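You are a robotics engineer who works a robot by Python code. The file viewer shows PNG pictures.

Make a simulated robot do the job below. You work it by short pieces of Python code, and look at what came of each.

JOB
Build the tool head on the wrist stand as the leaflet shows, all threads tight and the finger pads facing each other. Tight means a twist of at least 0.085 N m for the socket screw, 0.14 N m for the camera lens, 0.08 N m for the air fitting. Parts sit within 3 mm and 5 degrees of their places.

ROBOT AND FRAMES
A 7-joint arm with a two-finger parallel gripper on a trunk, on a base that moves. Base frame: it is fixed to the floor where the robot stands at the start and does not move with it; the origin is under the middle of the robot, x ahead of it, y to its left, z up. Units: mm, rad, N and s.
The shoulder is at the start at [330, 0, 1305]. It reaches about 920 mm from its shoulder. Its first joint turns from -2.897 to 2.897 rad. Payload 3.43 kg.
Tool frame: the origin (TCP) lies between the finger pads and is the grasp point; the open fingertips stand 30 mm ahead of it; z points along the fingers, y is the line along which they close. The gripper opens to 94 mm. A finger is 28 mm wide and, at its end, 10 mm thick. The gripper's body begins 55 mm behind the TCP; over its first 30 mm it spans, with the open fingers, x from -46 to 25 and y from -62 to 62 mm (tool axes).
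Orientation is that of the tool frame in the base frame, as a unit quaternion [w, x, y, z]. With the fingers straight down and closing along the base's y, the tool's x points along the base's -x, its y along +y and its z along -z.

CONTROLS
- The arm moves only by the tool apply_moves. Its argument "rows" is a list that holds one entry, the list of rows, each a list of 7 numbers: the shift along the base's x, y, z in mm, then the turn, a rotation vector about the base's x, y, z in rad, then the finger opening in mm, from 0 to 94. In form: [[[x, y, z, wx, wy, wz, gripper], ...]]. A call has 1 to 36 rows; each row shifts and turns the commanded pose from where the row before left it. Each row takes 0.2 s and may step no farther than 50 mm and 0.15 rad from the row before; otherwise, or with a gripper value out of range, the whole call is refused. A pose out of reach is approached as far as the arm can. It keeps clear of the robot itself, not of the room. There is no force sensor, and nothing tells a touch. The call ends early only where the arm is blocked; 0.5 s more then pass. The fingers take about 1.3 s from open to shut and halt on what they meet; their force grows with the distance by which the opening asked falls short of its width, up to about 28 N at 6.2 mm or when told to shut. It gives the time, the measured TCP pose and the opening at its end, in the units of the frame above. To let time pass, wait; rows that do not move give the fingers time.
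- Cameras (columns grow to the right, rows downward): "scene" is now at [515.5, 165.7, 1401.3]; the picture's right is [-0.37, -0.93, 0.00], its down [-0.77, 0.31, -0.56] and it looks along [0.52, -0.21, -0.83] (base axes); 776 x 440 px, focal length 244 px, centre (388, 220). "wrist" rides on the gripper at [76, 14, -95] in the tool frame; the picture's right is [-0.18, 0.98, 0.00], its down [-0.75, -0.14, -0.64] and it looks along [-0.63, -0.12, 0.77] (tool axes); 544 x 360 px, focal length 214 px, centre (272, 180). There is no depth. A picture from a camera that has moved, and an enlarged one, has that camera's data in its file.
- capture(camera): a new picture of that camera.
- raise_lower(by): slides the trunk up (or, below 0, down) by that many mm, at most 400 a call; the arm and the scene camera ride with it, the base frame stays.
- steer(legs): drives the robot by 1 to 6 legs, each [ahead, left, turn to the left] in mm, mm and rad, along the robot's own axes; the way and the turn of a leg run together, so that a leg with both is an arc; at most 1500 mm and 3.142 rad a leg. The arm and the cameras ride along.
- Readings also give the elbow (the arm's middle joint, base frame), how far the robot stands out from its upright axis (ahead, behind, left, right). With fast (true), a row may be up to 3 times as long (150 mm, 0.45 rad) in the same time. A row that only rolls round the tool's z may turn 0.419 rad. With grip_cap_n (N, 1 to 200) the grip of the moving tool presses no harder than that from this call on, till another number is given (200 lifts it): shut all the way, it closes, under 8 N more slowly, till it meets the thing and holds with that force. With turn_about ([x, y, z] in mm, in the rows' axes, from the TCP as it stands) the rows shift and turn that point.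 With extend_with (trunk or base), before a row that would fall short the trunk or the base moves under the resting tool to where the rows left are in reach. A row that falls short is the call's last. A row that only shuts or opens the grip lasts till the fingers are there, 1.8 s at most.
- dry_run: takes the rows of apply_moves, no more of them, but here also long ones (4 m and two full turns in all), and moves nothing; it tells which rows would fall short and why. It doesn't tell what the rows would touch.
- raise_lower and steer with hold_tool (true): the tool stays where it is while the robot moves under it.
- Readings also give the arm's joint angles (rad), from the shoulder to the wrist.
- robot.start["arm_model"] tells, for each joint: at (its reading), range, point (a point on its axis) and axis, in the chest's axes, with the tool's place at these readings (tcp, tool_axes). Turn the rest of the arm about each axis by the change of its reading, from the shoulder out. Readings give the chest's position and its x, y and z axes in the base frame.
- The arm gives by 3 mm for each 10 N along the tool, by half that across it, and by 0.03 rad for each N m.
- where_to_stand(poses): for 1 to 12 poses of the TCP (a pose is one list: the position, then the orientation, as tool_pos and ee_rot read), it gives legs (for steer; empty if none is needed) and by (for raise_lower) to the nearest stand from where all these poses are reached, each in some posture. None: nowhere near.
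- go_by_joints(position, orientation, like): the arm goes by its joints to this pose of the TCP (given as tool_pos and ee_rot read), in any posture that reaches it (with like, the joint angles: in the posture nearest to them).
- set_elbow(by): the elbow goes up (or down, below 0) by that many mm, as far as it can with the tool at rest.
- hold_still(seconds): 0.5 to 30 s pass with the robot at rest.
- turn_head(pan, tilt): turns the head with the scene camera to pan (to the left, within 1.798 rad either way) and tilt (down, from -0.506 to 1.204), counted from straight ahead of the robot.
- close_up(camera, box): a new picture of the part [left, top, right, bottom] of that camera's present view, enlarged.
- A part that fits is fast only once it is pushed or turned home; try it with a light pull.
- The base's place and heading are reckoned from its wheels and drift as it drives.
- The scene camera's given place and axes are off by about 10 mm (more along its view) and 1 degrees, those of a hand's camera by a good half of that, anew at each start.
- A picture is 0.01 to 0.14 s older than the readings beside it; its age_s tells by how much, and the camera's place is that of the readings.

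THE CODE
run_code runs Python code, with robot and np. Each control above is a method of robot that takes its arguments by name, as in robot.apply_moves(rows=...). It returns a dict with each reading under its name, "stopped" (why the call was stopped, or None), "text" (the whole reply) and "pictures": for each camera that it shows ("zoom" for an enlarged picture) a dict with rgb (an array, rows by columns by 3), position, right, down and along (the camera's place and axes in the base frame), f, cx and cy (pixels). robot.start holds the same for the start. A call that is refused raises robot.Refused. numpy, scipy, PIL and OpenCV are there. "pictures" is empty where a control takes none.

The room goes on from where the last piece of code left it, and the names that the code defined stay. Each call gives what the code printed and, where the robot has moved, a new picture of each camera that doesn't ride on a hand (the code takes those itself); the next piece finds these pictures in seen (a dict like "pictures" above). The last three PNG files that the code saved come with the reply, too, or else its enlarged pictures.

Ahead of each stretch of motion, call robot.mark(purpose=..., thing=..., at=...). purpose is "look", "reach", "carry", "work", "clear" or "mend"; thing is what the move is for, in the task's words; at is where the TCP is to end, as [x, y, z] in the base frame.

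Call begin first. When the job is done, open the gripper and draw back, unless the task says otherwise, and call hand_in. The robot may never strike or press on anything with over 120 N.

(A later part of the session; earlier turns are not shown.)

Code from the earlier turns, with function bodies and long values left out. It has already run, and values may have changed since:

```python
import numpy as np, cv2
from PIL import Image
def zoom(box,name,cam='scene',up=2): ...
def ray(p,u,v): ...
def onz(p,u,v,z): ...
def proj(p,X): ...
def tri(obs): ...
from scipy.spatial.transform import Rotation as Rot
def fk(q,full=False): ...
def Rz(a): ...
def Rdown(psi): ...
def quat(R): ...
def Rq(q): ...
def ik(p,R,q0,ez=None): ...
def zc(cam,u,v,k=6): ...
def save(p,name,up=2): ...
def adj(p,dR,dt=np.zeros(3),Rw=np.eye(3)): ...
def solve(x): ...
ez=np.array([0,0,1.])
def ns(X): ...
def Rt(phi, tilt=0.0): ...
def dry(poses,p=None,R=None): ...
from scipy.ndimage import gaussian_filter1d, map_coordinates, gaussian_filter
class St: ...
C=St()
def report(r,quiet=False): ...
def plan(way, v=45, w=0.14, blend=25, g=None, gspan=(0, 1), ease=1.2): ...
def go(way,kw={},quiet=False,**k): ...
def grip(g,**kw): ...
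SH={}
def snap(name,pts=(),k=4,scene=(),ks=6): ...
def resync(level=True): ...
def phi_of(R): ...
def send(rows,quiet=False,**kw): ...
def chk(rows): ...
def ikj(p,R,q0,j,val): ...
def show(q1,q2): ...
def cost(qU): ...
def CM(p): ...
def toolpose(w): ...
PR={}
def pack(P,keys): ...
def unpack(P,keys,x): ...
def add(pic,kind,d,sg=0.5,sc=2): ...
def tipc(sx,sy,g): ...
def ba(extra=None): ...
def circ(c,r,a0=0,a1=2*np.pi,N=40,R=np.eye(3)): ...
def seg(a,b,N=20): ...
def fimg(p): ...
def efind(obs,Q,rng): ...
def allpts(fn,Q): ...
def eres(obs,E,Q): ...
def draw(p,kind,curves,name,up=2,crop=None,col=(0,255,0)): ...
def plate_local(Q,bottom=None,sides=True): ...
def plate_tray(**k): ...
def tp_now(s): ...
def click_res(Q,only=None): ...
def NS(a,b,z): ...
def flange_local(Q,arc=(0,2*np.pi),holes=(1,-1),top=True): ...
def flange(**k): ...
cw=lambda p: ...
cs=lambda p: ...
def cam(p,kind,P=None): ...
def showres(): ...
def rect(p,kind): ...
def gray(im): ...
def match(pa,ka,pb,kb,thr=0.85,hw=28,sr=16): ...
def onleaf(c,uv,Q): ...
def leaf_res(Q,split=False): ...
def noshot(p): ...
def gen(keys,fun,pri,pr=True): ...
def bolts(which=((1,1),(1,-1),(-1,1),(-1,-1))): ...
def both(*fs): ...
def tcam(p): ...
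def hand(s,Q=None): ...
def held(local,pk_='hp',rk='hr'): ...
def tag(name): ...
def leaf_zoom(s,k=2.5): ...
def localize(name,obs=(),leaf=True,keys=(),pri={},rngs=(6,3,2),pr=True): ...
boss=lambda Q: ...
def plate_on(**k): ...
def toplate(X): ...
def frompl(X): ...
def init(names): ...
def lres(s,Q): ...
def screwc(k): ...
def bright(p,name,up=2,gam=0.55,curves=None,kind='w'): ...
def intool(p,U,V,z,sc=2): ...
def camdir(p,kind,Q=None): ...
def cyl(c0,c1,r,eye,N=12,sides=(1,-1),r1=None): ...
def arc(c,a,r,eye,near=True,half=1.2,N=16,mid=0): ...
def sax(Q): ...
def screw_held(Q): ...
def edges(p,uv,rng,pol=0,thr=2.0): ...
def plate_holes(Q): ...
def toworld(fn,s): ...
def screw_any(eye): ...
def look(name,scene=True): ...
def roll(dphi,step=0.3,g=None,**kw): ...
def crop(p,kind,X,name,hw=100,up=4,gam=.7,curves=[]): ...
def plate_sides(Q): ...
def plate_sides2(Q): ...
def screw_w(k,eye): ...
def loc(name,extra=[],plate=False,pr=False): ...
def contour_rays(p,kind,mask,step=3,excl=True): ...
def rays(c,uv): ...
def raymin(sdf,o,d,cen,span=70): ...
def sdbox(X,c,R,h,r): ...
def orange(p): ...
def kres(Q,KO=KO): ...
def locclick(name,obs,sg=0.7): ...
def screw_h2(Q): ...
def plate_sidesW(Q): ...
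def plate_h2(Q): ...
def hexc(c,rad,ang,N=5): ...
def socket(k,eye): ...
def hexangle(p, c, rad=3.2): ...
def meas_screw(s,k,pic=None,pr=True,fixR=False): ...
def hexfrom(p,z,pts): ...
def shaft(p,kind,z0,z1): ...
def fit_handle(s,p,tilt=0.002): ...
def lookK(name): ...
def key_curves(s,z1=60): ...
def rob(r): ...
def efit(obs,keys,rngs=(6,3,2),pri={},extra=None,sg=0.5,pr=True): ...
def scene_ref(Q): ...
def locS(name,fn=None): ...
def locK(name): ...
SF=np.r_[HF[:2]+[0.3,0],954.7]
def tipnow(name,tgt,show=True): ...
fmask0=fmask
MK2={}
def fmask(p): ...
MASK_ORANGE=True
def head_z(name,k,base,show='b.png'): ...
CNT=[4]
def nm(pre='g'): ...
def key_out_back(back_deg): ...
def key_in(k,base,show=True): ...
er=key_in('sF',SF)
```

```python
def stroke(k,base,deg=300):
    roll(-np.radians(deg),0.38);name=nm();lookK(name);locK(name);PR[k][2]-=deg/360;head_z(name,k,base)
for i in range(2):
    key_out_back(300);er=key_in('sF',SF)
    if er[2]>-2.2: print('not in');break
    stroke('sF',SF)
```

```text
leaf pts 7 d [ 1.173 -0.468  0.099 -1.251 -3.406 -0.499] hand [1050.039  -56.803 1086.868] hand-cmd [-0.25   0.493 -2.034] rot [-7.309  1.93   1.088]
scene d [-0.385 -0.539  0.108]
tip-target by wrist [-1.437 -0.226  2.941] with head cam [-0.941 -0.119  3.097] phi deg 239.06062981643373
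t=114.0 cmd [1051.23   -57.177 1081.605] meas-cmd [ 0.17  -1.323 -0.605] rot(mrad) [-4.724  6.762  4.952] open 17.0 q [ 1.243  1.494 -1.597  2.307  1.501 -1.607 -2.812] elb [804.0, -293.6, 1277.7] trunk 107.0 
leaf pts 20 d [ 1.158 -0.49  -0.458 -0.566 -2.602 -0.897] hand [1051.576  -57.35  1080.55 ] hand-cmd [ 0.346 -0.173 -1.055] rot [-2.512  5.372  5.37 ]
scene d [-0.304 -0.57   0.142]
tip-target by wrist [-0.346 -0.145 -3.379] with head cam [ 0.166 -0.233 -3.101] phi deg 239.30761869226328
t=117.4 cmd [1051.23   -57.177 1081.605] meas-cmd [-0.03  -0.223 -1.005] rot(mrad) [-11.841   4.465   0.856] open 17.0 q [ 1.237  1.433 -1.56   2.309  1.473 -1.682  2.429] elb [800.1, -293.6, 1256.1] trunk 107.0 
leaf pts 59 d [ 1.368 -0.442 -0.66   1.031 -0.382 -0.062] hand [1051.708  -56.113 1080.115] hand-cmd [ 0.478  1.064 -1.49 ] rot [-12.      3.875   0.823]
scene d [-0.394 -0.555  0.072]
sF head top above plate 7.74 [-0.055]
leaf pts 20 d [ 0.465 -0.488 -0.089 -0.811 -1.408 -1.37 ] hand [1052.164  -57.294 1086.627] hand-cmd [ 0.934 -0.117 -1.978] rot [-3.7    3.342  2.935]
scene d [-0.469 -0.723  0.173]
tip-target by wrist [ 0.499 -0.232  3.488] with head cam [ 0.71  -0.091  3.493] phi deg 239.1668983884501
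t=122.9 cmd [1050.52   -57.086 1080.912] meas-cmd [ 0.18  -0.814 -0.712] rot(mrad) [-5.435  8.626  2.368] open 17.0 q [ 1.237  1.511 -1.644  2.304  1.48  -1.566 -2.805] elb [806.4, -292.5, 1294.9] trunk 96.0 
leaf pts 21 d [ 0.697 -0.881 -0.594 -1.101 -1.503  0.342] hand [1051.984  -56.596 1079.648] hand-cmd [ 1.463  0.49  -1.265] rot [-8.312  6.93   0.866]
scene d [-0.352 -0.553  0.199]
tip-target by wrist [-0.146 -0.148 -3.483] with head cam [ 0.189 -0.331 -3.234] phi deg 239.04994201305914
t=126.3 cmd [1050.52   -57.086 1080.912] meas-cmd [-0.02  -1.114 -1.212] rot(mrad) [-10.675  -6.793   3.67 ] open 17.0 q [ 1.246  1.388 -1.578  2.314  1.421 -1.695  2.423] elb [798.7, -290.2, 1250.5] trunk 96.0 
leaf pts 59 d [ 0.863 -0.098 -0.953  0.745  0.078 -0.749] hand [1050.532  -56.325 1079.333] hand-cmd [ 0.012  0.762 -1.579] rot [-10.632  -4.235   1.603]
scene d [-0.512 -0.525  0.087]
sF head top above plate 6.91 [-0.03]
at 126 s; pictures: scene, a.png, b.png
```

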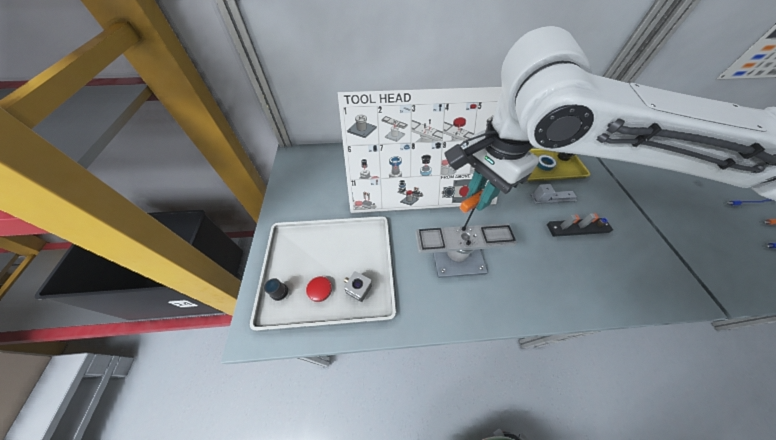

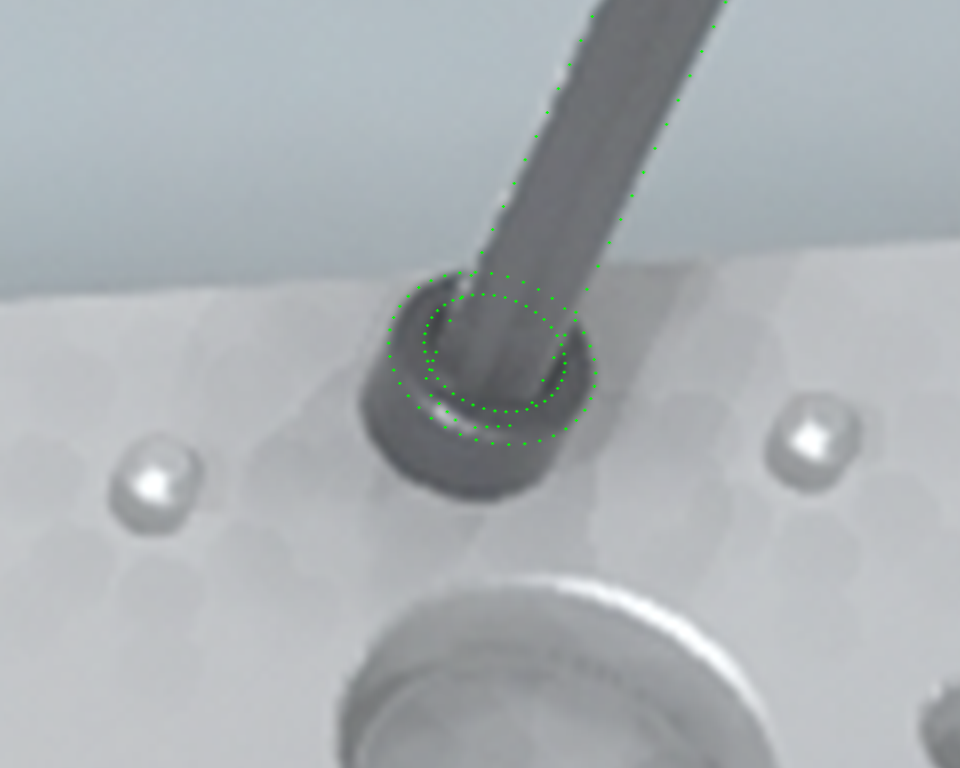

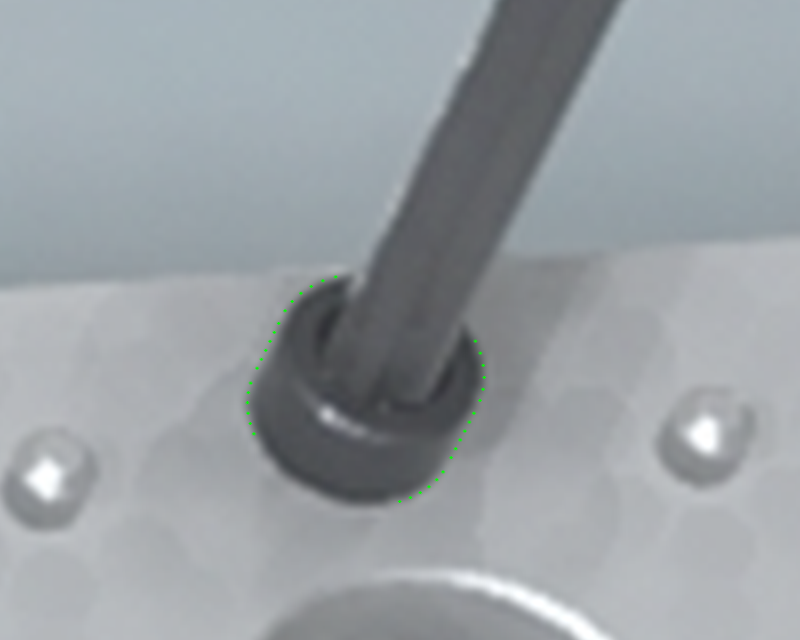

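```python
key_out_back(300);er=key_in('sF',SF)
def handle_yaw():
    p=zc('wrist',265,140,2.2);q=tcam(p);uv=contour_rays(p,'w',orange(p),step=3,excl=False);m=fmask0(p);uv=uv[m[uv[:,1].astype(int),uv[:,0].astype(int)]==0]
    def f(Q):
        R=Rot.from_rotvec(Q['hkr']).as_matrix()
        return raymin(lambda X:sdbox(X,Q['hk'],R,PR['kh'],PR['krad']),*rays(cam(q,'w'),uv),Q['hk'])/0.3
    gen(['hk','hkr'],f,{'hkr':(np.zeros(3),np.array([.002,0.1,0.2])),'hk':(np.array([0,0,21.5]),np.array([3,3,.05]))},pr=False);return p
def status():
    w=robot.capture(camera='wrist')['pictures']['wrist'];t,R=toolpose(w);lag=Rot.from_matrix(R@C.R.T).as_rotvec()*1000;p=handle_yaw()
    print('phi %.1f'%(np.degrees(phi_of(C.R))%360),'open',C.r['opening'],'hand rot',np.round(lag,1),'handle',np.round(PR['hk'],2),np.round(PR['hkr']*1000,1));return p
if er[2]<-2.2:
    status()
    robot.mark(purpose='work',thing='tighten the far socket screw with the hex key',at=[float(v) for v in C.p])
    roll(-np.radians(195),0.36,quiet=True,grip_cap_n=11);status();g0=C.r['opening']
    for i in range(7):
        if C.r['opening']>17.6: break
        roll(-np.radians(15),0.15,quiet=True);p=status()
    name=nm();lookK(name);locK(name);head_z(name,'sF',SF);save(p,'a.png')
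```

```text
leaf pts 22 d [ 0.512 -0.808 -0.662 -1.081 -1.615 -0.043] hand [1051.48   -56.439 1085.926] hand-cmd [ 0.96   0.647 -1.986] rot [-6.679  1.101 -0.996]
scene d [-0.418 -0.481  0.001]
tip-target by wrist [0.108 0.223 3.622] with head cam [0.189 0.325 3.592] phi deg 238.9426355773016
t=131.4 cmd [1050.331  -57.411 1080.12 ] meas-cmd [-0.831 -1.589 -0.62 ] rot(mrad) [-5.607 -2.141  4.952] open 17.0 q [ 1.243  1.529 -1.686  2.309  1.459 -1.518 -2.805] elb [800.7, -296.1, 1307.6] trunk 88.0 
leaf pts 22 d [ 0.754 -0.205 -1.145  1.073 -1.844 -0.534] hand [1050.846  -56.918 1079.246] hand-cmd [ 0.515  0.493 -0.874] rot [-5.829 -1.469  5.999]
scene d [-0.364 -0.612  0.119]
tip-target by wrist [-0.181 -0.142 -3.057] with head cam [ 0.073 -0.208 -2.916] phi deg 239.3425911293793
phi 239.0 open 17.0 hand rot [-6.9  0.4  6.5] handle [-0.52 -1.19 21.51] [ 4.8  4.9 23.1]
phi 44.0 open 17.4 hand rot [ 3.4 -4.5  0. ] handle [-0.68 -0.02 21.51] [  0.8 -15.7  -4.6]
phi 29.0 open 17.4 hand rot [-2.9 -9.1  7.2] handle [-0.58  0.21 21.51] [  1.3 -11.3 -10.7]
phi 14.0 open 17.4 hand rot [-1.  -9.9  4.1] handle [-0.46  0.26 21.52] [  3.1  -2.3 -11.1]
phi 359.0 open 17.4 hand rot [-2.5 -3.1  4.3] handle [-0.3   0.76 21.52] [  6.4   4.2 -28.4]
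phi 344.0 open 17.4 hand rot [-3.  -1.3  5. ] handle [ 0.92  0.8  21.5 ] [ 59.5 156.4 -17.4]
phi 329.0 open 17.4 hand rot [-5.3 -0.8  6.5] handle [ 0.21 -0.7  21.51] [84.1 68.5 16.1]
phi 314.0 open 17.4 hand rot [-4.6  3.2  7.2] handle [-0.17 -0.42 21.51] [40.5 -3.3 -7.5]
phi 299.0 open 17.4 hand rot [-4.8 -1.2  8.3] handle [-0.19 -0.47 21.51] [ 69.2  -0.3 -11.2]
leaf pts 59 d [ 0.835  0.474 -0.216 -0.423  1.322  0.731] hand [1050.873  -56.941 1078.531] hand-cmd [ 0.542  0.469 -1.589] rot [-5.226  0.084  9.067]
scene d [-0.377 -0.595  0.096]
sF head top above plate 6.30 [-0.071]
at 141 s; pictures: scene, b.png, a.png
```

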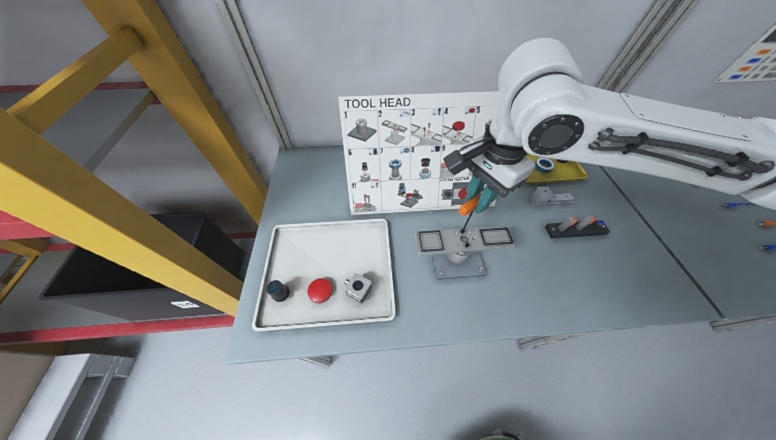

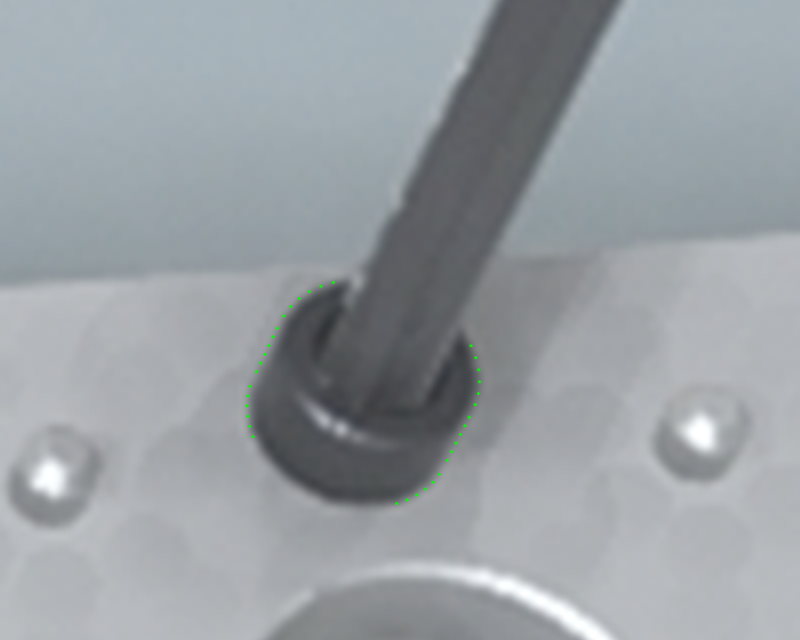

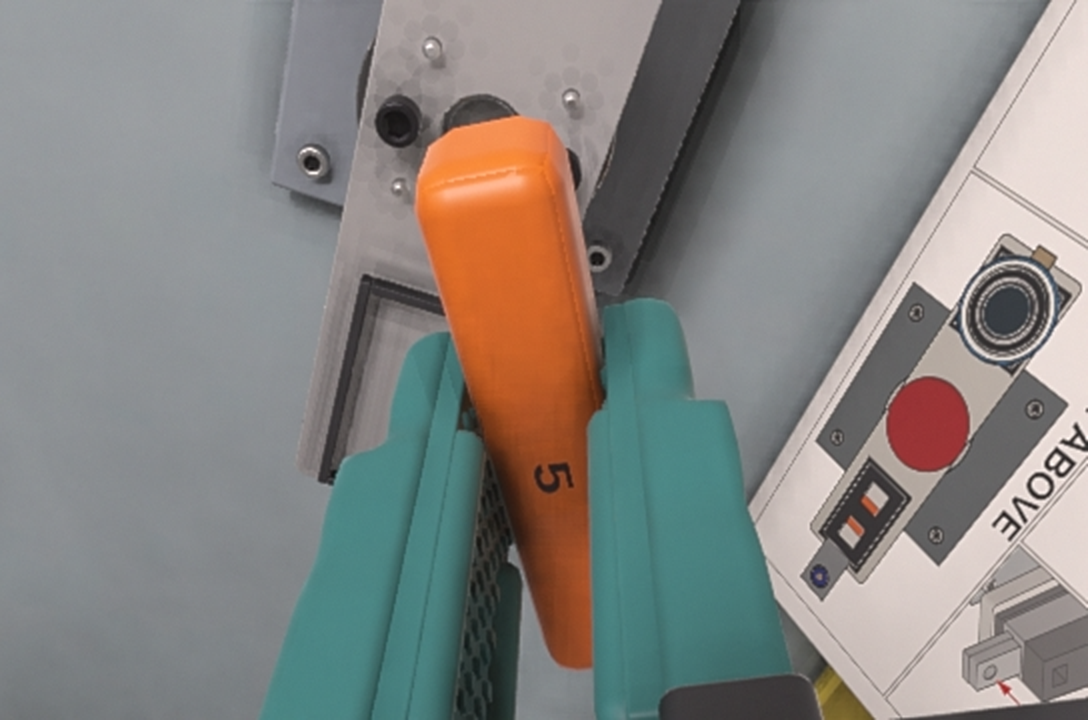

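```python
def status():
    w=robot.capture(camera='wrist')['pictures']['wrist'];t,R=toolpose(w);lag=Rot.from_matrix(R@C.R.T).as_rotvec()*1000
    p=zc('wrist',262,105,6);g=gray(p['rgb'])
    print('phi %.1f'%(np.degrees(phi_of(C.R))%360),'open',C.r['opening'],'hand rot',np.round(lag,1),'pos',np.round(t-C.p,1),'J7',C.r['joint angles'][6]);return p
ps=[status()];zs=[zc('scene',*proj(cam(SH[name]['s'],'s'),SF),6)]
for i in range(2):
    if C.r['opening']>17.8: break
    roll(-np.radians(13),0.15,quiet=True);ps.append(status());zs.append(zc('scene',*proj(cam(SH[name]['s'],'s'),SF),6))
save(np.hstack([p['rgb'] for p in ps]),'a.png',1)
save(np.hstack([(255*(z['rgb'][180:260,348:428]/255.)**.45).astype(np.uint8) for z in zs]),'b.png',6)
```

```text
phi 299.0 open 17.4 hand rot [-4.8 -1.2  8.3] pos [-0.2  0.  -1.4] J7 2.403
phi 286.0 open 17.4 hand rot [-1.2 -0.5  8.6] pos [-1.1  0.5 -2.3] J7 2.628
phi 273.0 open 17.4 hand rot [-2.5  3.8  8.2] pos [-0.5  0.5 -1.5] J7 2.852
at 143 s; pictures: scene, a.png, b.png
```

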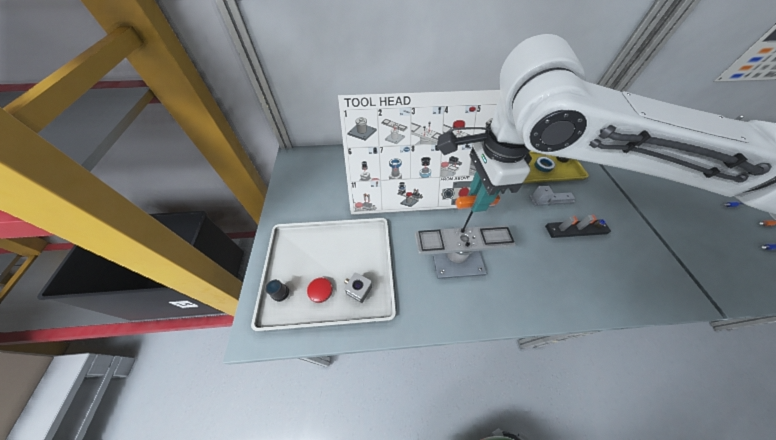

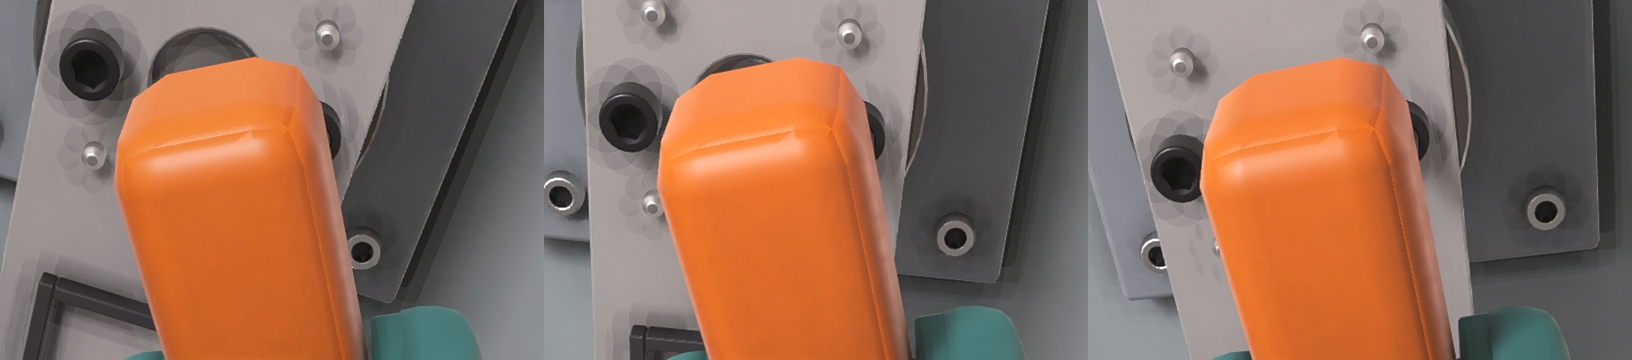

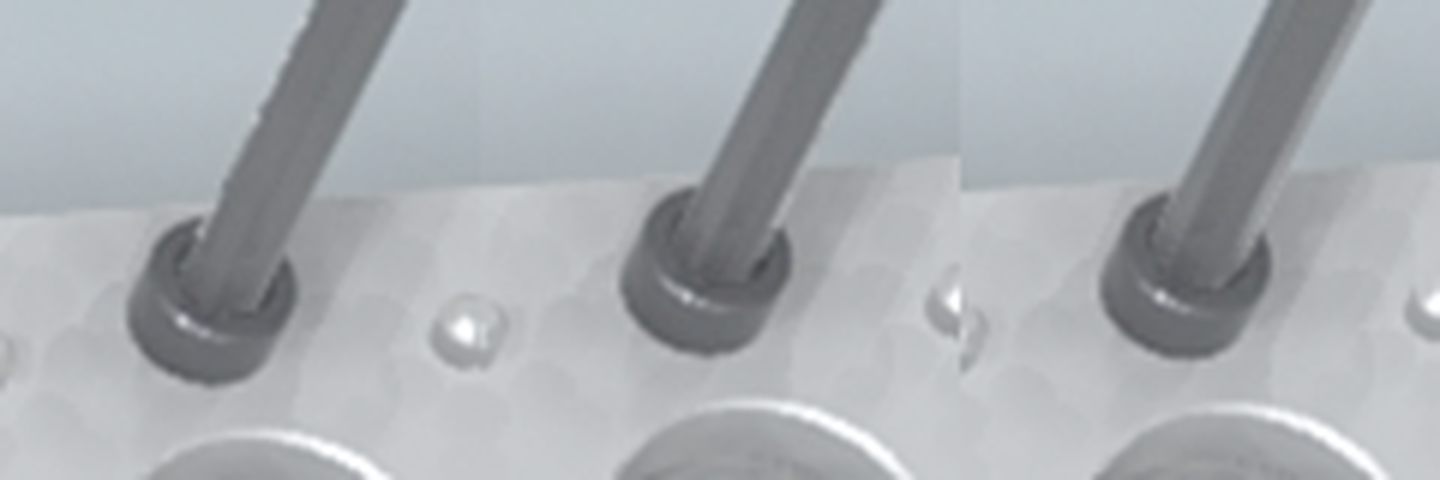

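```python
import inspect
print(C.p, phi_of(C.R), C.g)
print({k:v for k,v in C.r.items() if k not in ('pictures','text')})
```

```text
[1050.331  -57.411 1080.12 ] -1.5184364492350526 0.0
{'stopped': None, 'clock': 142.9, 'tool_pos': [1051.2, -58.2, 1078.7], 'ee_rot': [-0.001, 0.786, 0.618, -0.001], 'opening': 17.4, 'joint angles': [1.248, 1.344, -1.574, 2.302, 1.4, -1.721, 2.852], 'elbow': [797.4, -285.9, 1242.5], "joints allow a turn about the tool's z of": [0.175, -5.76], 'trunk travel left (down, up)': [-522.0, 88.0], 'robot x, y, heading': [318.3, 43.4, 0.001], 'stands out': [787.0, 450.0, 303.0, 407.0], 'chest position': [647.7, 42.0, 1324.7], 'chest axes': [[1.0, -0.0004, -0.0002], [0.0004, 1.0, 0.0001], [0.0002, -0.0001, 1.0]], 'head pan, tilt': [-0.382, 0.983]}
at 143 s; pictures: none, as the robot has not moved
```

```python
robot.mark(purpose='work',thing='far socket screw with the hex key',at=list(C.p))
key_out_back(300)
er=key_in('sF',SF)
p=status();save(p['rgb'],'b.png') if False else None
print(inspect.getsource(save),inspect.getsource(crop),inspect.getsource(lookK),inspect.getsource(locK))
```

```text
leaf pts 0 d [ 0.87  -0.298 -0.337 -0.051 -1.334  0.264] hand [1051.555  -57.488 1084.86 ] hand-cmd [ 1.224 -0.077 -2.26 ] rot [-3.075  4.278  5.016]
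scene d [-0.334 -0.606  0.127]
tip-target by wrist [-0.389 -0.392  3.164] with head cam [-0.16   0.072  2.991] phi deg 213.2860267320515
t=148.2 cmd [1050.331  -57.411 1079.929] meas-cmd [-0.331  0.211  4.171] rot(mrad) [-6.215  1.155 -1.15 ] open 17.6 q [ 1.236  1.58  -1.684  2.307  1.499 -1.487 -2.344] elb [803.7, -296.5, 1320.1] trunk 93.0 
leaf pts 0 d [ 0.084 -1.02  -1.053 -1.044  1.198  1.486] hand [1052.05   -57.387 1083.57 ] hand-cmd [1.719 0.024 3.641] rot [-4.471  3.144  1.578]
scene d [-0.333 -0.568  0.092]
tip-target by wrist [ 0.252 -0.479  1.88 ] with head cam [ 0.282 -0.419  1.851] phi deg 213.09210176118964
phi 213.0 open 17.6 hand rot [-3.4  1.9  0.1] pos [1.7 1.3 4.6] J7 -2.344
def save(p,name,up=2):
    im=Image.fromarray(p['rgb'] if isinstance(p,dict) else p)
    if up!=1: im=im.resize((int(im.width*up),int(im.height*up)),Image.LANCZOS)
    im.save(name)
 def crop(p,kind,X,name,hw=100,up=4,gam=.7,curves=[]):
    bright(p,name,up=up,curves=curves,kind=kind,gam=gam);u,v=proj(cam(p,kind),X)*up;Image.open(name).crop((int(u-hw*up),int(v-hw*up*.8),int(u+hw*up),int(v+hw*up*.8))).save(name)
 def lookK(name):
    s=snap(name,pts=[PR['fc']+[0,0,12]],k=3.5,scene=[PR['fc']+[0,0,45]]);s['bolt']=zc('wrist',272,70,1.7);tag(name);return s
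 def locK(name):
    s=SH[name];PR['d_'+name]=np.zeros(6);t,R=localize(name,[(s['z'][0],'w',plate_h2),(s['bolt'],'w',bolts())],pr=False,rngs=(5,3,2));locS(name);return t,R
at 148 s; pictures: scene, a.png
```

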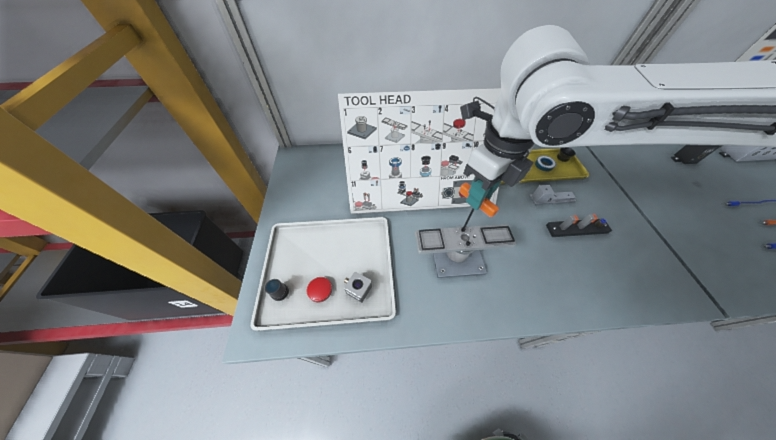

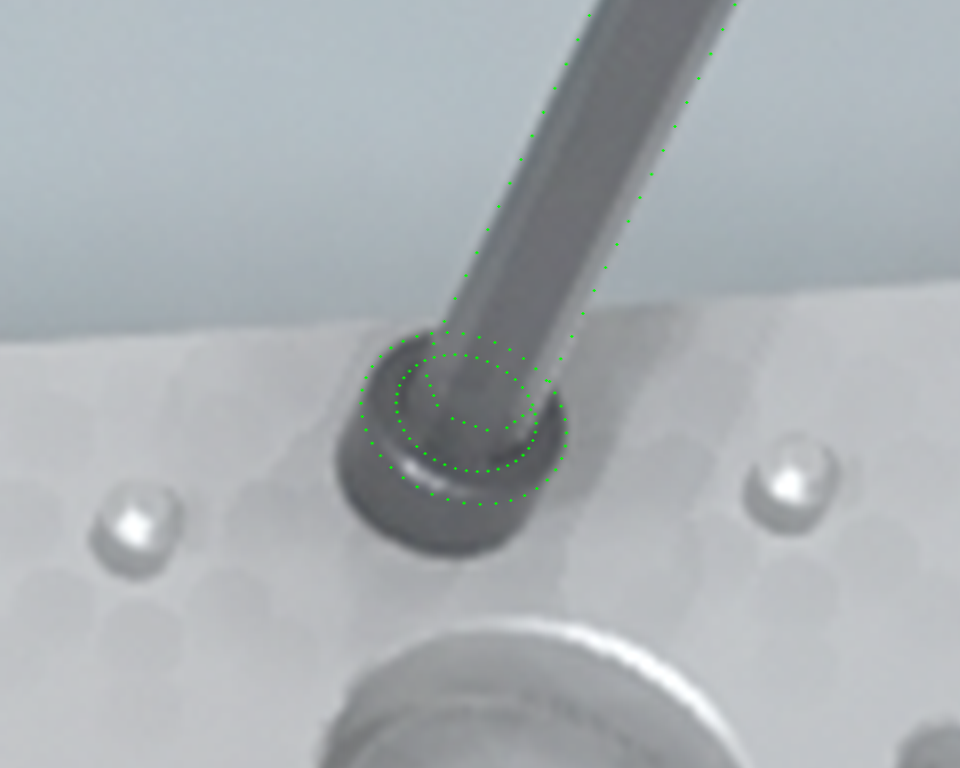

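```python
print(CNT, PR['sF'], PR['kt'])
nmA='g%d'%(CNT[0]-1); nmB='g%d'%CNT[0]; nmP='g%d'%(CNT[0]-2)
keep=PR['sF'].copy()
head_z(nmB,'sF',SF,show=None);PR['sF']=keep.copy()
head_z(nmA,'sF',SF,show=None);PR['sF']=keep.copy()
ims=[]
for n_ in (nmP,nmA,nmB):
    p=SH[n_]['sz'][0];crop(p,'s',SF,'t.png',hw=40,up=8,gam=.55);ims.append(np.array(Image.open('t.png').convert('RGB')))
save(np.concatenate(ims,1),'a.png',1)
save(np.concatenate([SH[n_]['w']['rgb'] for n_ in (nmP,nmA,nmB)],1),'b.png',1)
```

```text
[18] [1051.306  -57.896  950.996] [ -0.1    0.35 130.7 ]
sF head top above plate 6.53 [0.001]
sF head top above plate 6.56 [-0.011]
at 148 s; pictures: t.png, a.png, b.png
```

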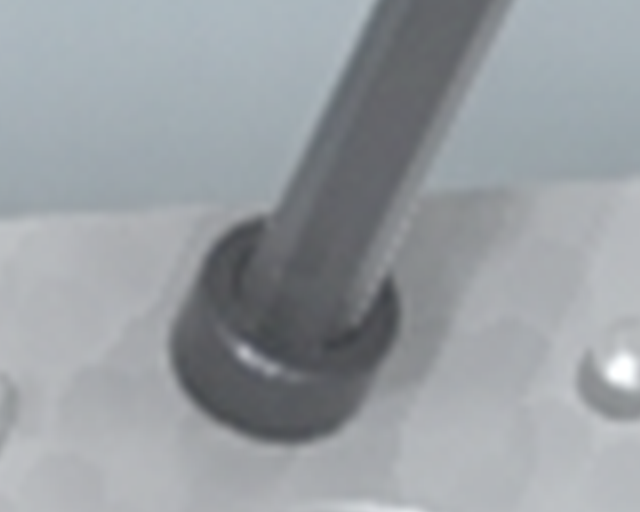

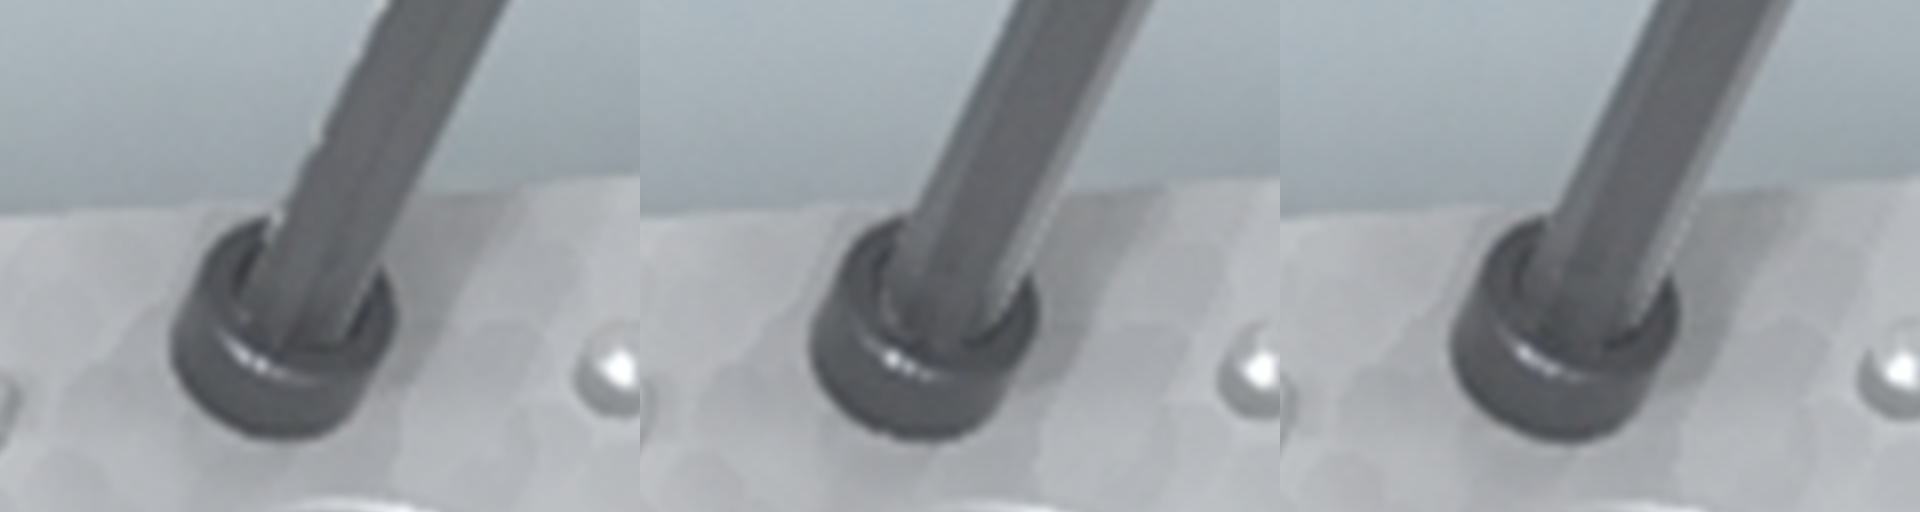

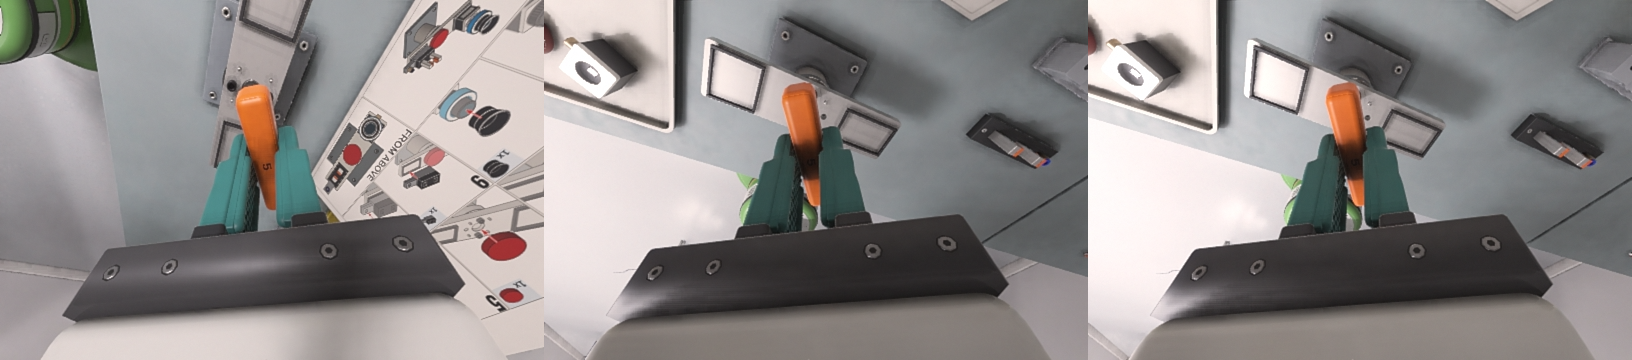

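```python
for i in range(1,19):
    s=SH['g%d'%i];print(i,np.round(s['cp'],1),round(np.degrees(phi_of(s['cR']))%360,1),s['p'],s['g'])
def sc(n_,lo=10,hi=150,hw=28):
    p=SH[n_]['sz'][0];u,v=proj(cam(p,'s'),SF);a=p['rgb'][int(v-hw):int(v+hw),int(u-hw):int(u+hw)].astype(float)
    a=np.clip((a-lo)/(hi-lo),0,1)**.7*255
    return np.array(Image.fromarray(a.astype(np.uint8)).resize((448,448),Image.BICUBIC))
rows=[np.concatenate([sc('g%d'%i) for i in r_],1) for r_ in ([11,12,13,14],[15,16,17,18])]
save(np.concatenate(rows,0),'a.png',1)
def wc(n_):
    a=SH[n_]['w']['rgb'][70:240,190:340];return np.array(Image.fromarray(a).resize((450,510),Image.BICUBIC))
save(np.concatenate([wc('g%d'%i) for i in (14,16,17,18)],1),'b.png',1)
```

```text
1 [1051.1  -57.9 1097.9] 151.8 [1050.7  -58.4 1095.9] 17.0
2 [1050.3  -57.8 1090.6] 238.0 [1048.9  -59.4 1088.9] 17.0
3 [1051.   -57.9 1083.1] 238.0 [1050.   -57.5 1082.1] 17.0
4 [1051.   -57.9 1081.6] 298.0 [1050.7  -58.4 1082.3] 17.0
5 [1051.   -57.9 1088.6] 239.0 [1050.9  -58.  1086.5] 17.0
6 [1050.3  -57.3 1081.9] 239.0 [1049.7  -57.6 1081.6] 17.0
7 [1050.3  -57.3 1081.9] 299.0 [1050.   -57.3 1081.2] 17.0
8 [1050.3  -57.3 1088.9] 239.0 [1049.1  -58.8 1087.3] 17.0
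9 [1051.2  -57.2 1081.6] 239.0 [1051.4  -58.5 1081. ] 17.0
10 [1051.2  -57.2 1081.6] 299.0 [1051.2  -57.4 1080.6] 17.0
11 [1051.2  -57.2 1088.6] 239.0 [1050.8  -58.4 1088.5] 17.0
12 [1050.5  -57.1 1080.9] 239.0 [1050.7  -57.9 1080.2] 17.0
13 [1050.5  -57.1 1080.9] 299.0 [1050.5  -58.2 1079.7] 17.0
14 [1050.5  -57.1 1087.9] 239.0 [1050.9  -57.8 1086.3] 17.0
15 [1050.3  -57.4 1080.1] 239.0 [1049.5  -59.  1079.5] 17.0
16 [1050.3  -57.4 1080.1] 299.0 [1051.1  -57.8 1078.7] 17.4
17 [1050.3  -57.4 1087.1] 213.0 [1050.2  -57.9 1084.6] 17.6
18 [1050.3  -57.4 1079.9] 213.0 [1050.   -57.2 1084.1] 17.6
at 148 s; pictures: a.png, b.png
```

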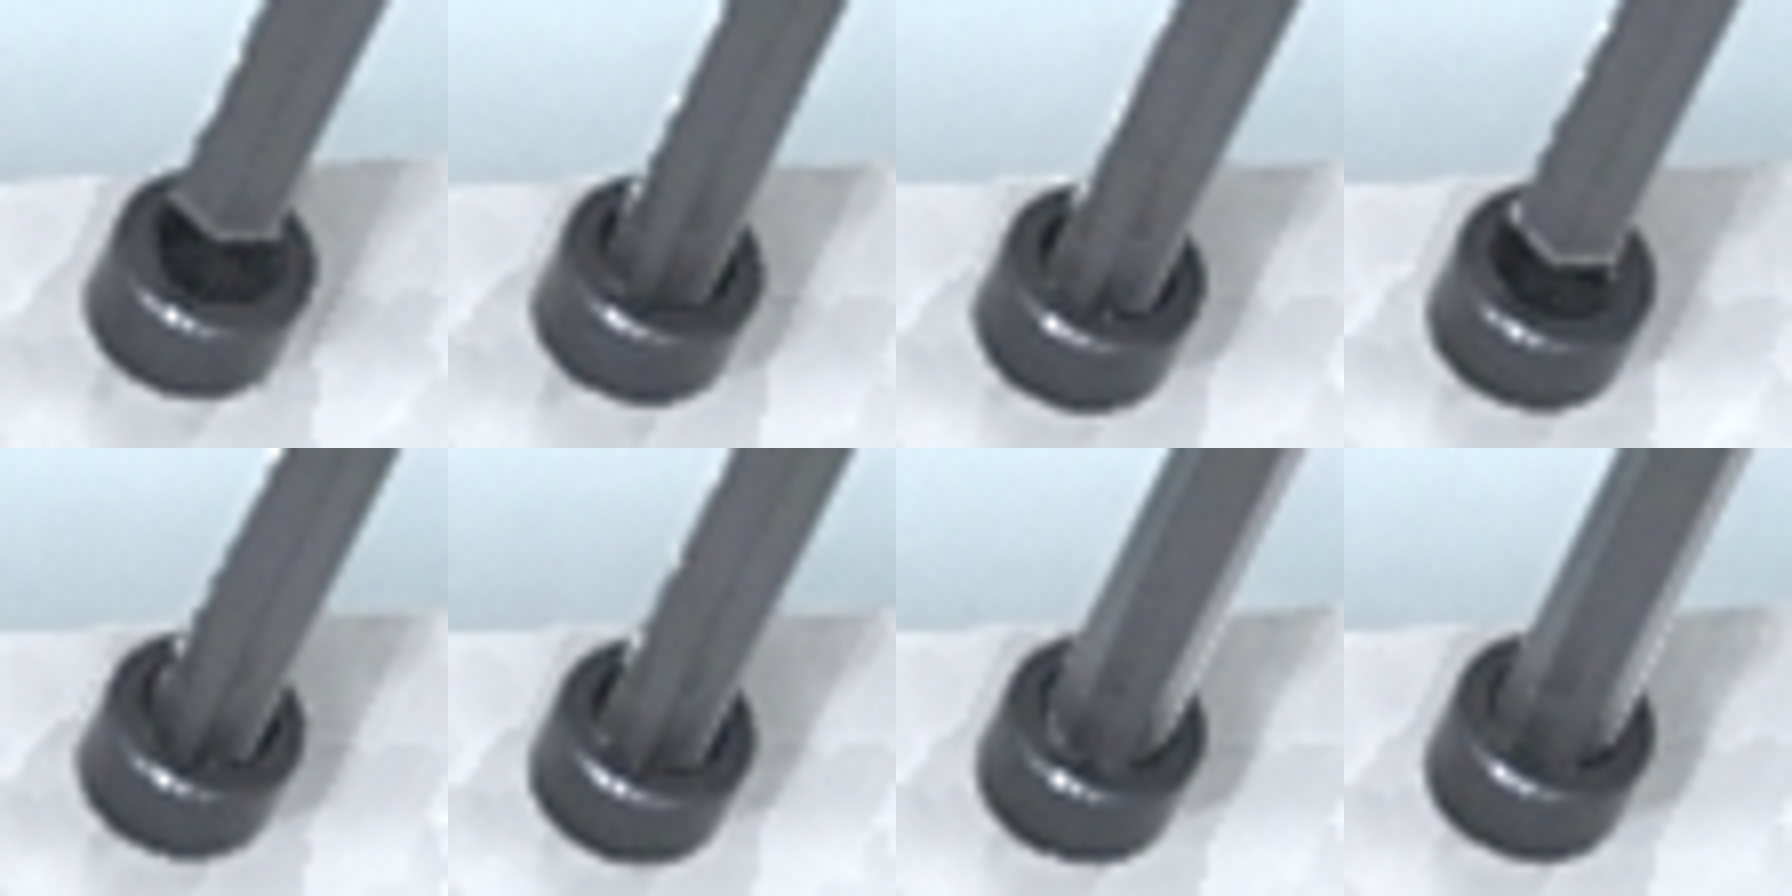

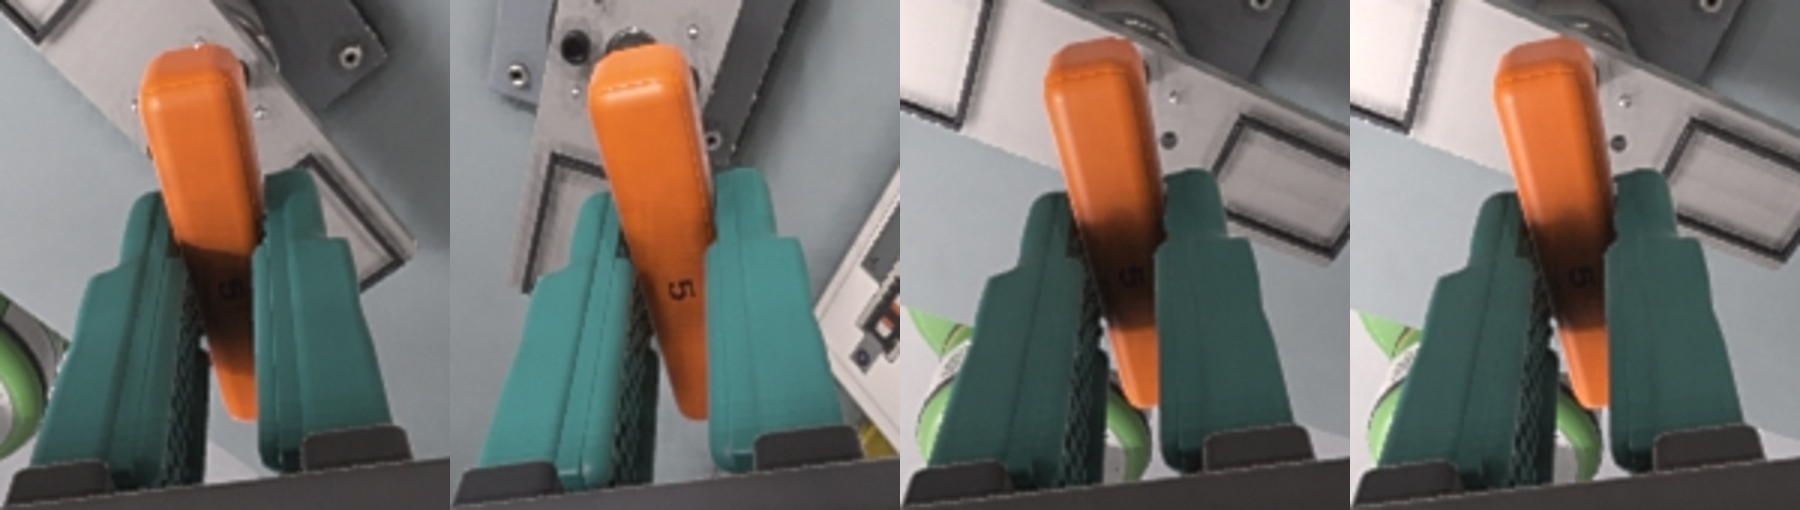

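```python
import cv2
pins=[frompl(np.array([a,b,0.]))  for a in (-16,16) for b in (-16,16)] if False else None
def warp_local(n_,X,hw=9,res=0.05):
    # picture resampled on the plane through X facing the reference eye
    p=SH[n_]['sz'][0];c=cam(p,'s');e0=cam(SH['g16']['sz'][0],'s')['position'];d=(X-e0)/np.linalg.norm(X-e0);r=np.cross(d,ez);r/=np.linalg.norm(r);up=np.cross(r,d)
    g=np.arange(-hw,hw,res);A,B=np.meshgrid(g,-g);P=X+A[...,None]*r+B[...,None]*up
    uv=np.array(proj(c,P.reshape(-1,3)));uv=uv if uv.shape[1]==2 else uv.T
    im=cv2.remap(gray(p['rgb']).astype(np.float32),uv[:,0].reshape(A.shape).astype(np.float32),uv[:,1].reshape(A.shape).astype(np.float32),cv2.INTER_CUBIC);return im,up[2]
def shift(a,b,mask):
    W=np.eye(2,3,dtype=np.float32);cc,W=cv2.findTransformECC(a,b,W,cv2.MOTION_TRANSLATION,(3,100,1e-6),mask.astype(np.uint8),5);return W[:,2]*0.05
fc=PR['fc'];pinX=[np.r_[(fc+NS(16,s_,0))[:2],947.5] for s_ in (16,-16)]
X0=np.r_[SF[:2],948.5]
ref,upz=warp_local('g16',X0);m=np.zeros_like(ref);m[205:330,50:300]=1
vis=[]
for i in range(9,19):
    n_='g%d'%i;im,_=warp_local(n_,X0);sh=shift(ref,im,m)
    ps=[shift(warp_local('g16',P,5)[0],warp_local(n_,P,5)[0],np.ones((200,200))) for P in pinX]
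    print(n_,'head',np.round(sh,2),'pins',np.round(ps,2).tolist(),'dz',round(-(sh[1]-np.mean(ps,0)[1])/upz,2))
    vis.append(im)
save(np.clip(np.concatenate([vis[-3],vis[-2]*(0.6+0.4*m),vis[-1]],1),0,255).astype(np.uint8),'a.png',1)
```

```text
g9 head [ 0.06 -1.24] pins [[0.019999999552965164, -0.05999999865889549], [-0.019999999552965164, 0.0]] dz 2.08
g10 head [ 0.04 -0.8 ] pins [[0.09000000357627869, -0.09000000357627869], [0.019999999552965164, -0.019999999552965164]] dz 1.28
g11 head [ 0.07 -0.78] pins [[0.07999999821186066, -0.09000000357627869], [0.009999999776482582, -0.009999999776482582]] dz 1.26
g12 head [ 0.04 -0.82] pins [[0.05999999865889549, -0.11999999731779099], [-0.009999999776482582, -0.03999999910593033]] dz 1.26
g13 head [ 0.05 -0.35] pins [[0.07999999821186066, -0.10000000149011612], [0.03999999910593033, -0.03999999910593033]] dz 0.47
g14 head [ 0.06 -0.28] pins [[0.019999999552965164, -0.03999999910593033], [0.009999999776482582, -0.009999999776482582]] dz 0.44
g15 head [ 0.03 -0.32] pins [[0.019999999552965164, -0.10000000149011612], [0.009999999776482582, -0.019999999552965164]] dz 0.45
g16 head [0. 0.] pins [[-0.0, 0.0], [-0.0, -0.0]] dz 0.0
g17 head [ 0.05 -0.11] pins [[0.10000000149011612, -0.11999999731779099], [0.009999999776482582, -0.03999999910593033]] dz 0.05
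g18 head [ 0.07 -0.1 ] pins [[0.09000000357627869, -0.10999999940395355], [0.019999999552965164, -0.03999999910593033]] dz 0.05
at 148 s; pictures: a.png
```

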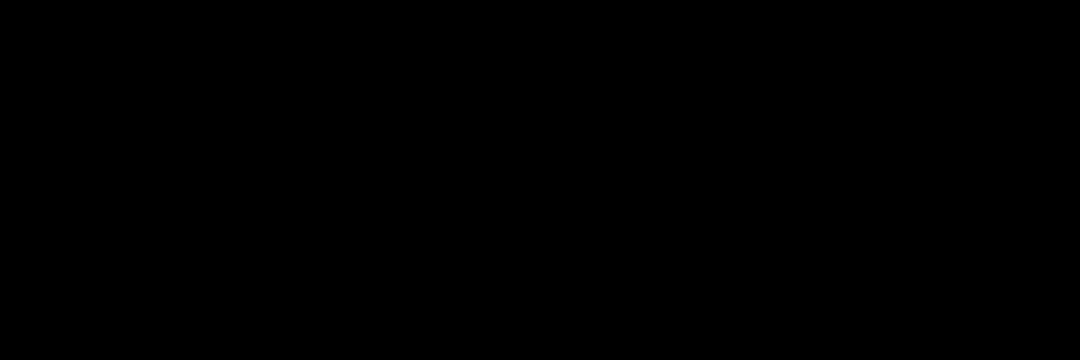

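```python
PR['kt']=np.array([-0.1,0.35,135.4]);PR['sF'][2]=951.0
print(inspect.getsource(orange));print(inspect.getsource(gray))
def hedges():
    p=zc('wrist',258,112,6);a=p['rgb'].astype(float);o=(a[...,0]-a[...,2])/(a.sum(2)+30)
    out=[]
    for r0,r1 in ((50,110),(130,170)):
        pr_=o[r0:r1];L=[];Rr=[]
        for row in pr_:
            row=gaussian_filter1d(row,1.0);th=0.5*np.percentile(row[row>0.15],60) if (row>0.15).sum()>10 else 9
            ii=np.where(row>th)[0]
            if len(ii)<10: continue
            i0,i1=ii[0],ii[-1];L.append(i0-(row[i0]-th)/(row[i0]-row[i0-1]));Rr.append(i1+(row[i1]-th)/(row[i1]-row[i1+1]))
        out+=[np.mean(L),np.mean(Rr)]
    return np.array(out),p
LOG=[]
def st2():
    name=nm();lookK(name);t,R=locK(name);h,p=hedges();lag=Rot.from_matrix(R@C.R.T).as_rotvec()*1000;lag2=Rot.from_matrix(Rq(C.r['ee_rot'])@C.R.T).as_rotvec()*1000
    LOG.append((name,np.degrees(phi_of(C.R))%360,C.r['opening'],lag[2],lag2[2],h,t-C.p));return p
import io,contextlib
def quietly(f,*a,**k):
    with contextlib.redirect_stdout(io.StringIO()): return f(*a,**k)
p=quietly(st2);save(p,'a.png',1)
robot.mark(purpose='work',thing='far socket screw with the hex key',at=list(C.p))
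for i in range(6):
    ax=-C.R[:,2];send([[0,0,2.4 if i==0 else 0]+list(ax*-np.radians(6))+[0],[0,0,0]+list(ax*-np.radians(6))+[0]],quiet=True);p=quietly(st2)
    if C.r['opening']>18.3: break
for l in LOG: print(l[0],'phi %.0f open %.1f lagcam %.1f lagread %.1f'%l[1:5],np.round(l[5],2),np.round(l[6],1))
save(np.concatenate([sc(l[0]) for l in LOG[:4]],1),'a.png',1);save(np.concatenate([sc(l[0]) for l in LOG[3:]],1),'b.png',1)
```

```text
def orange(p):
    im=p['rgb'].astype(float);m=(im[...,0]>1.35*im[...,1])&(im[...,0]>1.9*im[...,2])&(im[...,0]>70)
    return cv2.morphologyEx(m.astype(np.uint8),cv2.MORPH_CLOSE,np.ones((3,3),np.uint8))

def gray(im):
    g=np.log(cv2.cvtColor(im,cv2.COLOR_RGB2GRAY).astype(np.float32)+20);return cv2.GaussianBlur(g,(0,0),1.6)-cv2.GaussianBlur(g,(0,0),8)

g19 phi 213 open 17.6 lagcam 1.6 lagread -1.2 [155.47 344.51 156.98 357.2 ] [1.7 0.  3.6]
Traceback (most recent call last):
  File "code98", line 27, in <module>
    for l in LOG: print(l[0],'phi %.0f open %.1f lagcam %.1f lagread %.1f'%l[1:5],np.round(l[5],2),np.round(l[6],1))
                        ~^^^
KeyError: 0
at 153 s; pictures: scene, a.png
```

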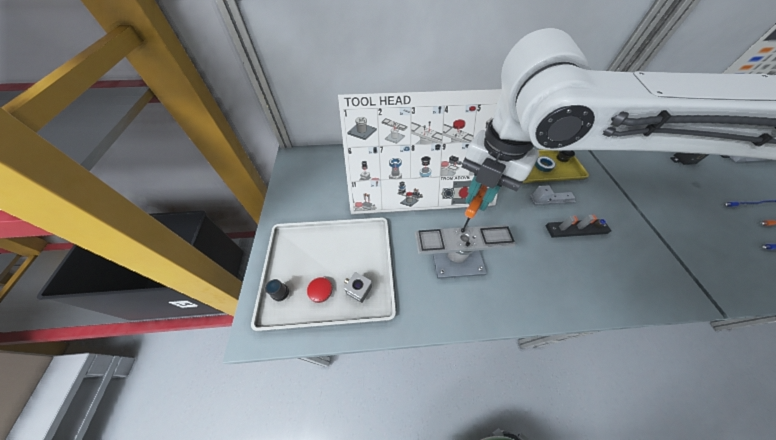

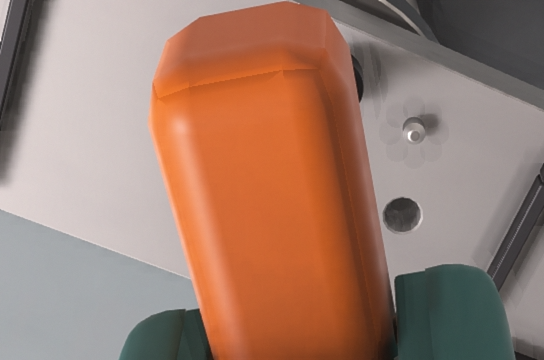

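```python
L2=[l for l in LOG if isinstance(l,tuple)];LOG[:]=[l for l in LOG if not isinstance(l,tuple)]
def st2():
    name=nm();lookK(name);t,R=locK(name);h,p=hedges();lag=Rot.from_matrix(R@C.R.T).as_rotvec()*1000;lag2=Rot.from_matrix(Rq(C.r['ee_rot'])@C.R.T).as_rotvec()*1000
    L2.append((name,np.degrees(phi_of(C.R))%360,C.r['opening'],lag[2],lag2[2],h,t-C.p));return p
def dzhead(n_,X0,refn):
    ref,upz=warp_local(refn,X0);m=np.zeros_like(ref);m[205:330,50:300]=1
    sh=shift(ref,warp_local(n_,X0)[0],m);ps=[shift(warp_local(refn,P,5)[0],warp_local(n_,P,5)[0],np.ones((200,200))) for P in pinX]
    return -(sh[1]-np.mean(ps,0)[1])/upz
for l in L2: print(l[0],'phi %.0f open %.1f lagcam %.1f lagread %.1f'%l[1:5],np.round(l[5],2),np.round(l[6],1),'dz %.2f'%dzhead(l[0],X0,'g16'))
save(np.concatenate([np.concatenate([sc(l[0]) for l in L2[:4]],1),np.concatenate([sc(l[0]) for l in L2[3:]],1)],0),'a.png',1)
```

```text
g19 phi 213 open 17.6 lagcam 1.6 lagread -1.2 [155.47 344.51 156.98 357.2 ] [1.7 0.  3.6] dz 0.06
g20 phi 201 open 17.6 lagcam 2.6 lagread 1.6 [155.09 344.76 156.22 356.83] [ 1.8 -0.4 -0.1] dz 0.05
g21 phi 189 open 17.6 lagcam 5.4 lagread 2.9 [155.75 343.45 155.47 356.3 ] [ 0.9 -0.  -0.1] dz -0.01
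g22 phi 177 open 17.6 lagcam 3.9 lagread 2.7 [156.5  342.21 155.19 355.14] [0.8 1.3 0.5] dz 0.04
g23 phi 165 open 17.6 lagcam 5.7 lagread 2.5 [156.35 341.99 155.28 354.35] [ 1.1 -1.2  0.5] dz -0.01
g24 phi 153 open 17.6 lagcam 3.8 lagread 2.5 [156.83 340.52 156.48 353.65] [ 1.2 -0.6  0.7] dz -0.05
g25 phi 141 open 17.6 lagcam 3.4 lagread 2.5 [156.03 340.51 156.45 353.85] [ 0.6 -1.1  0.2] dz 0.02
at 153 s; pictures: a.png
```

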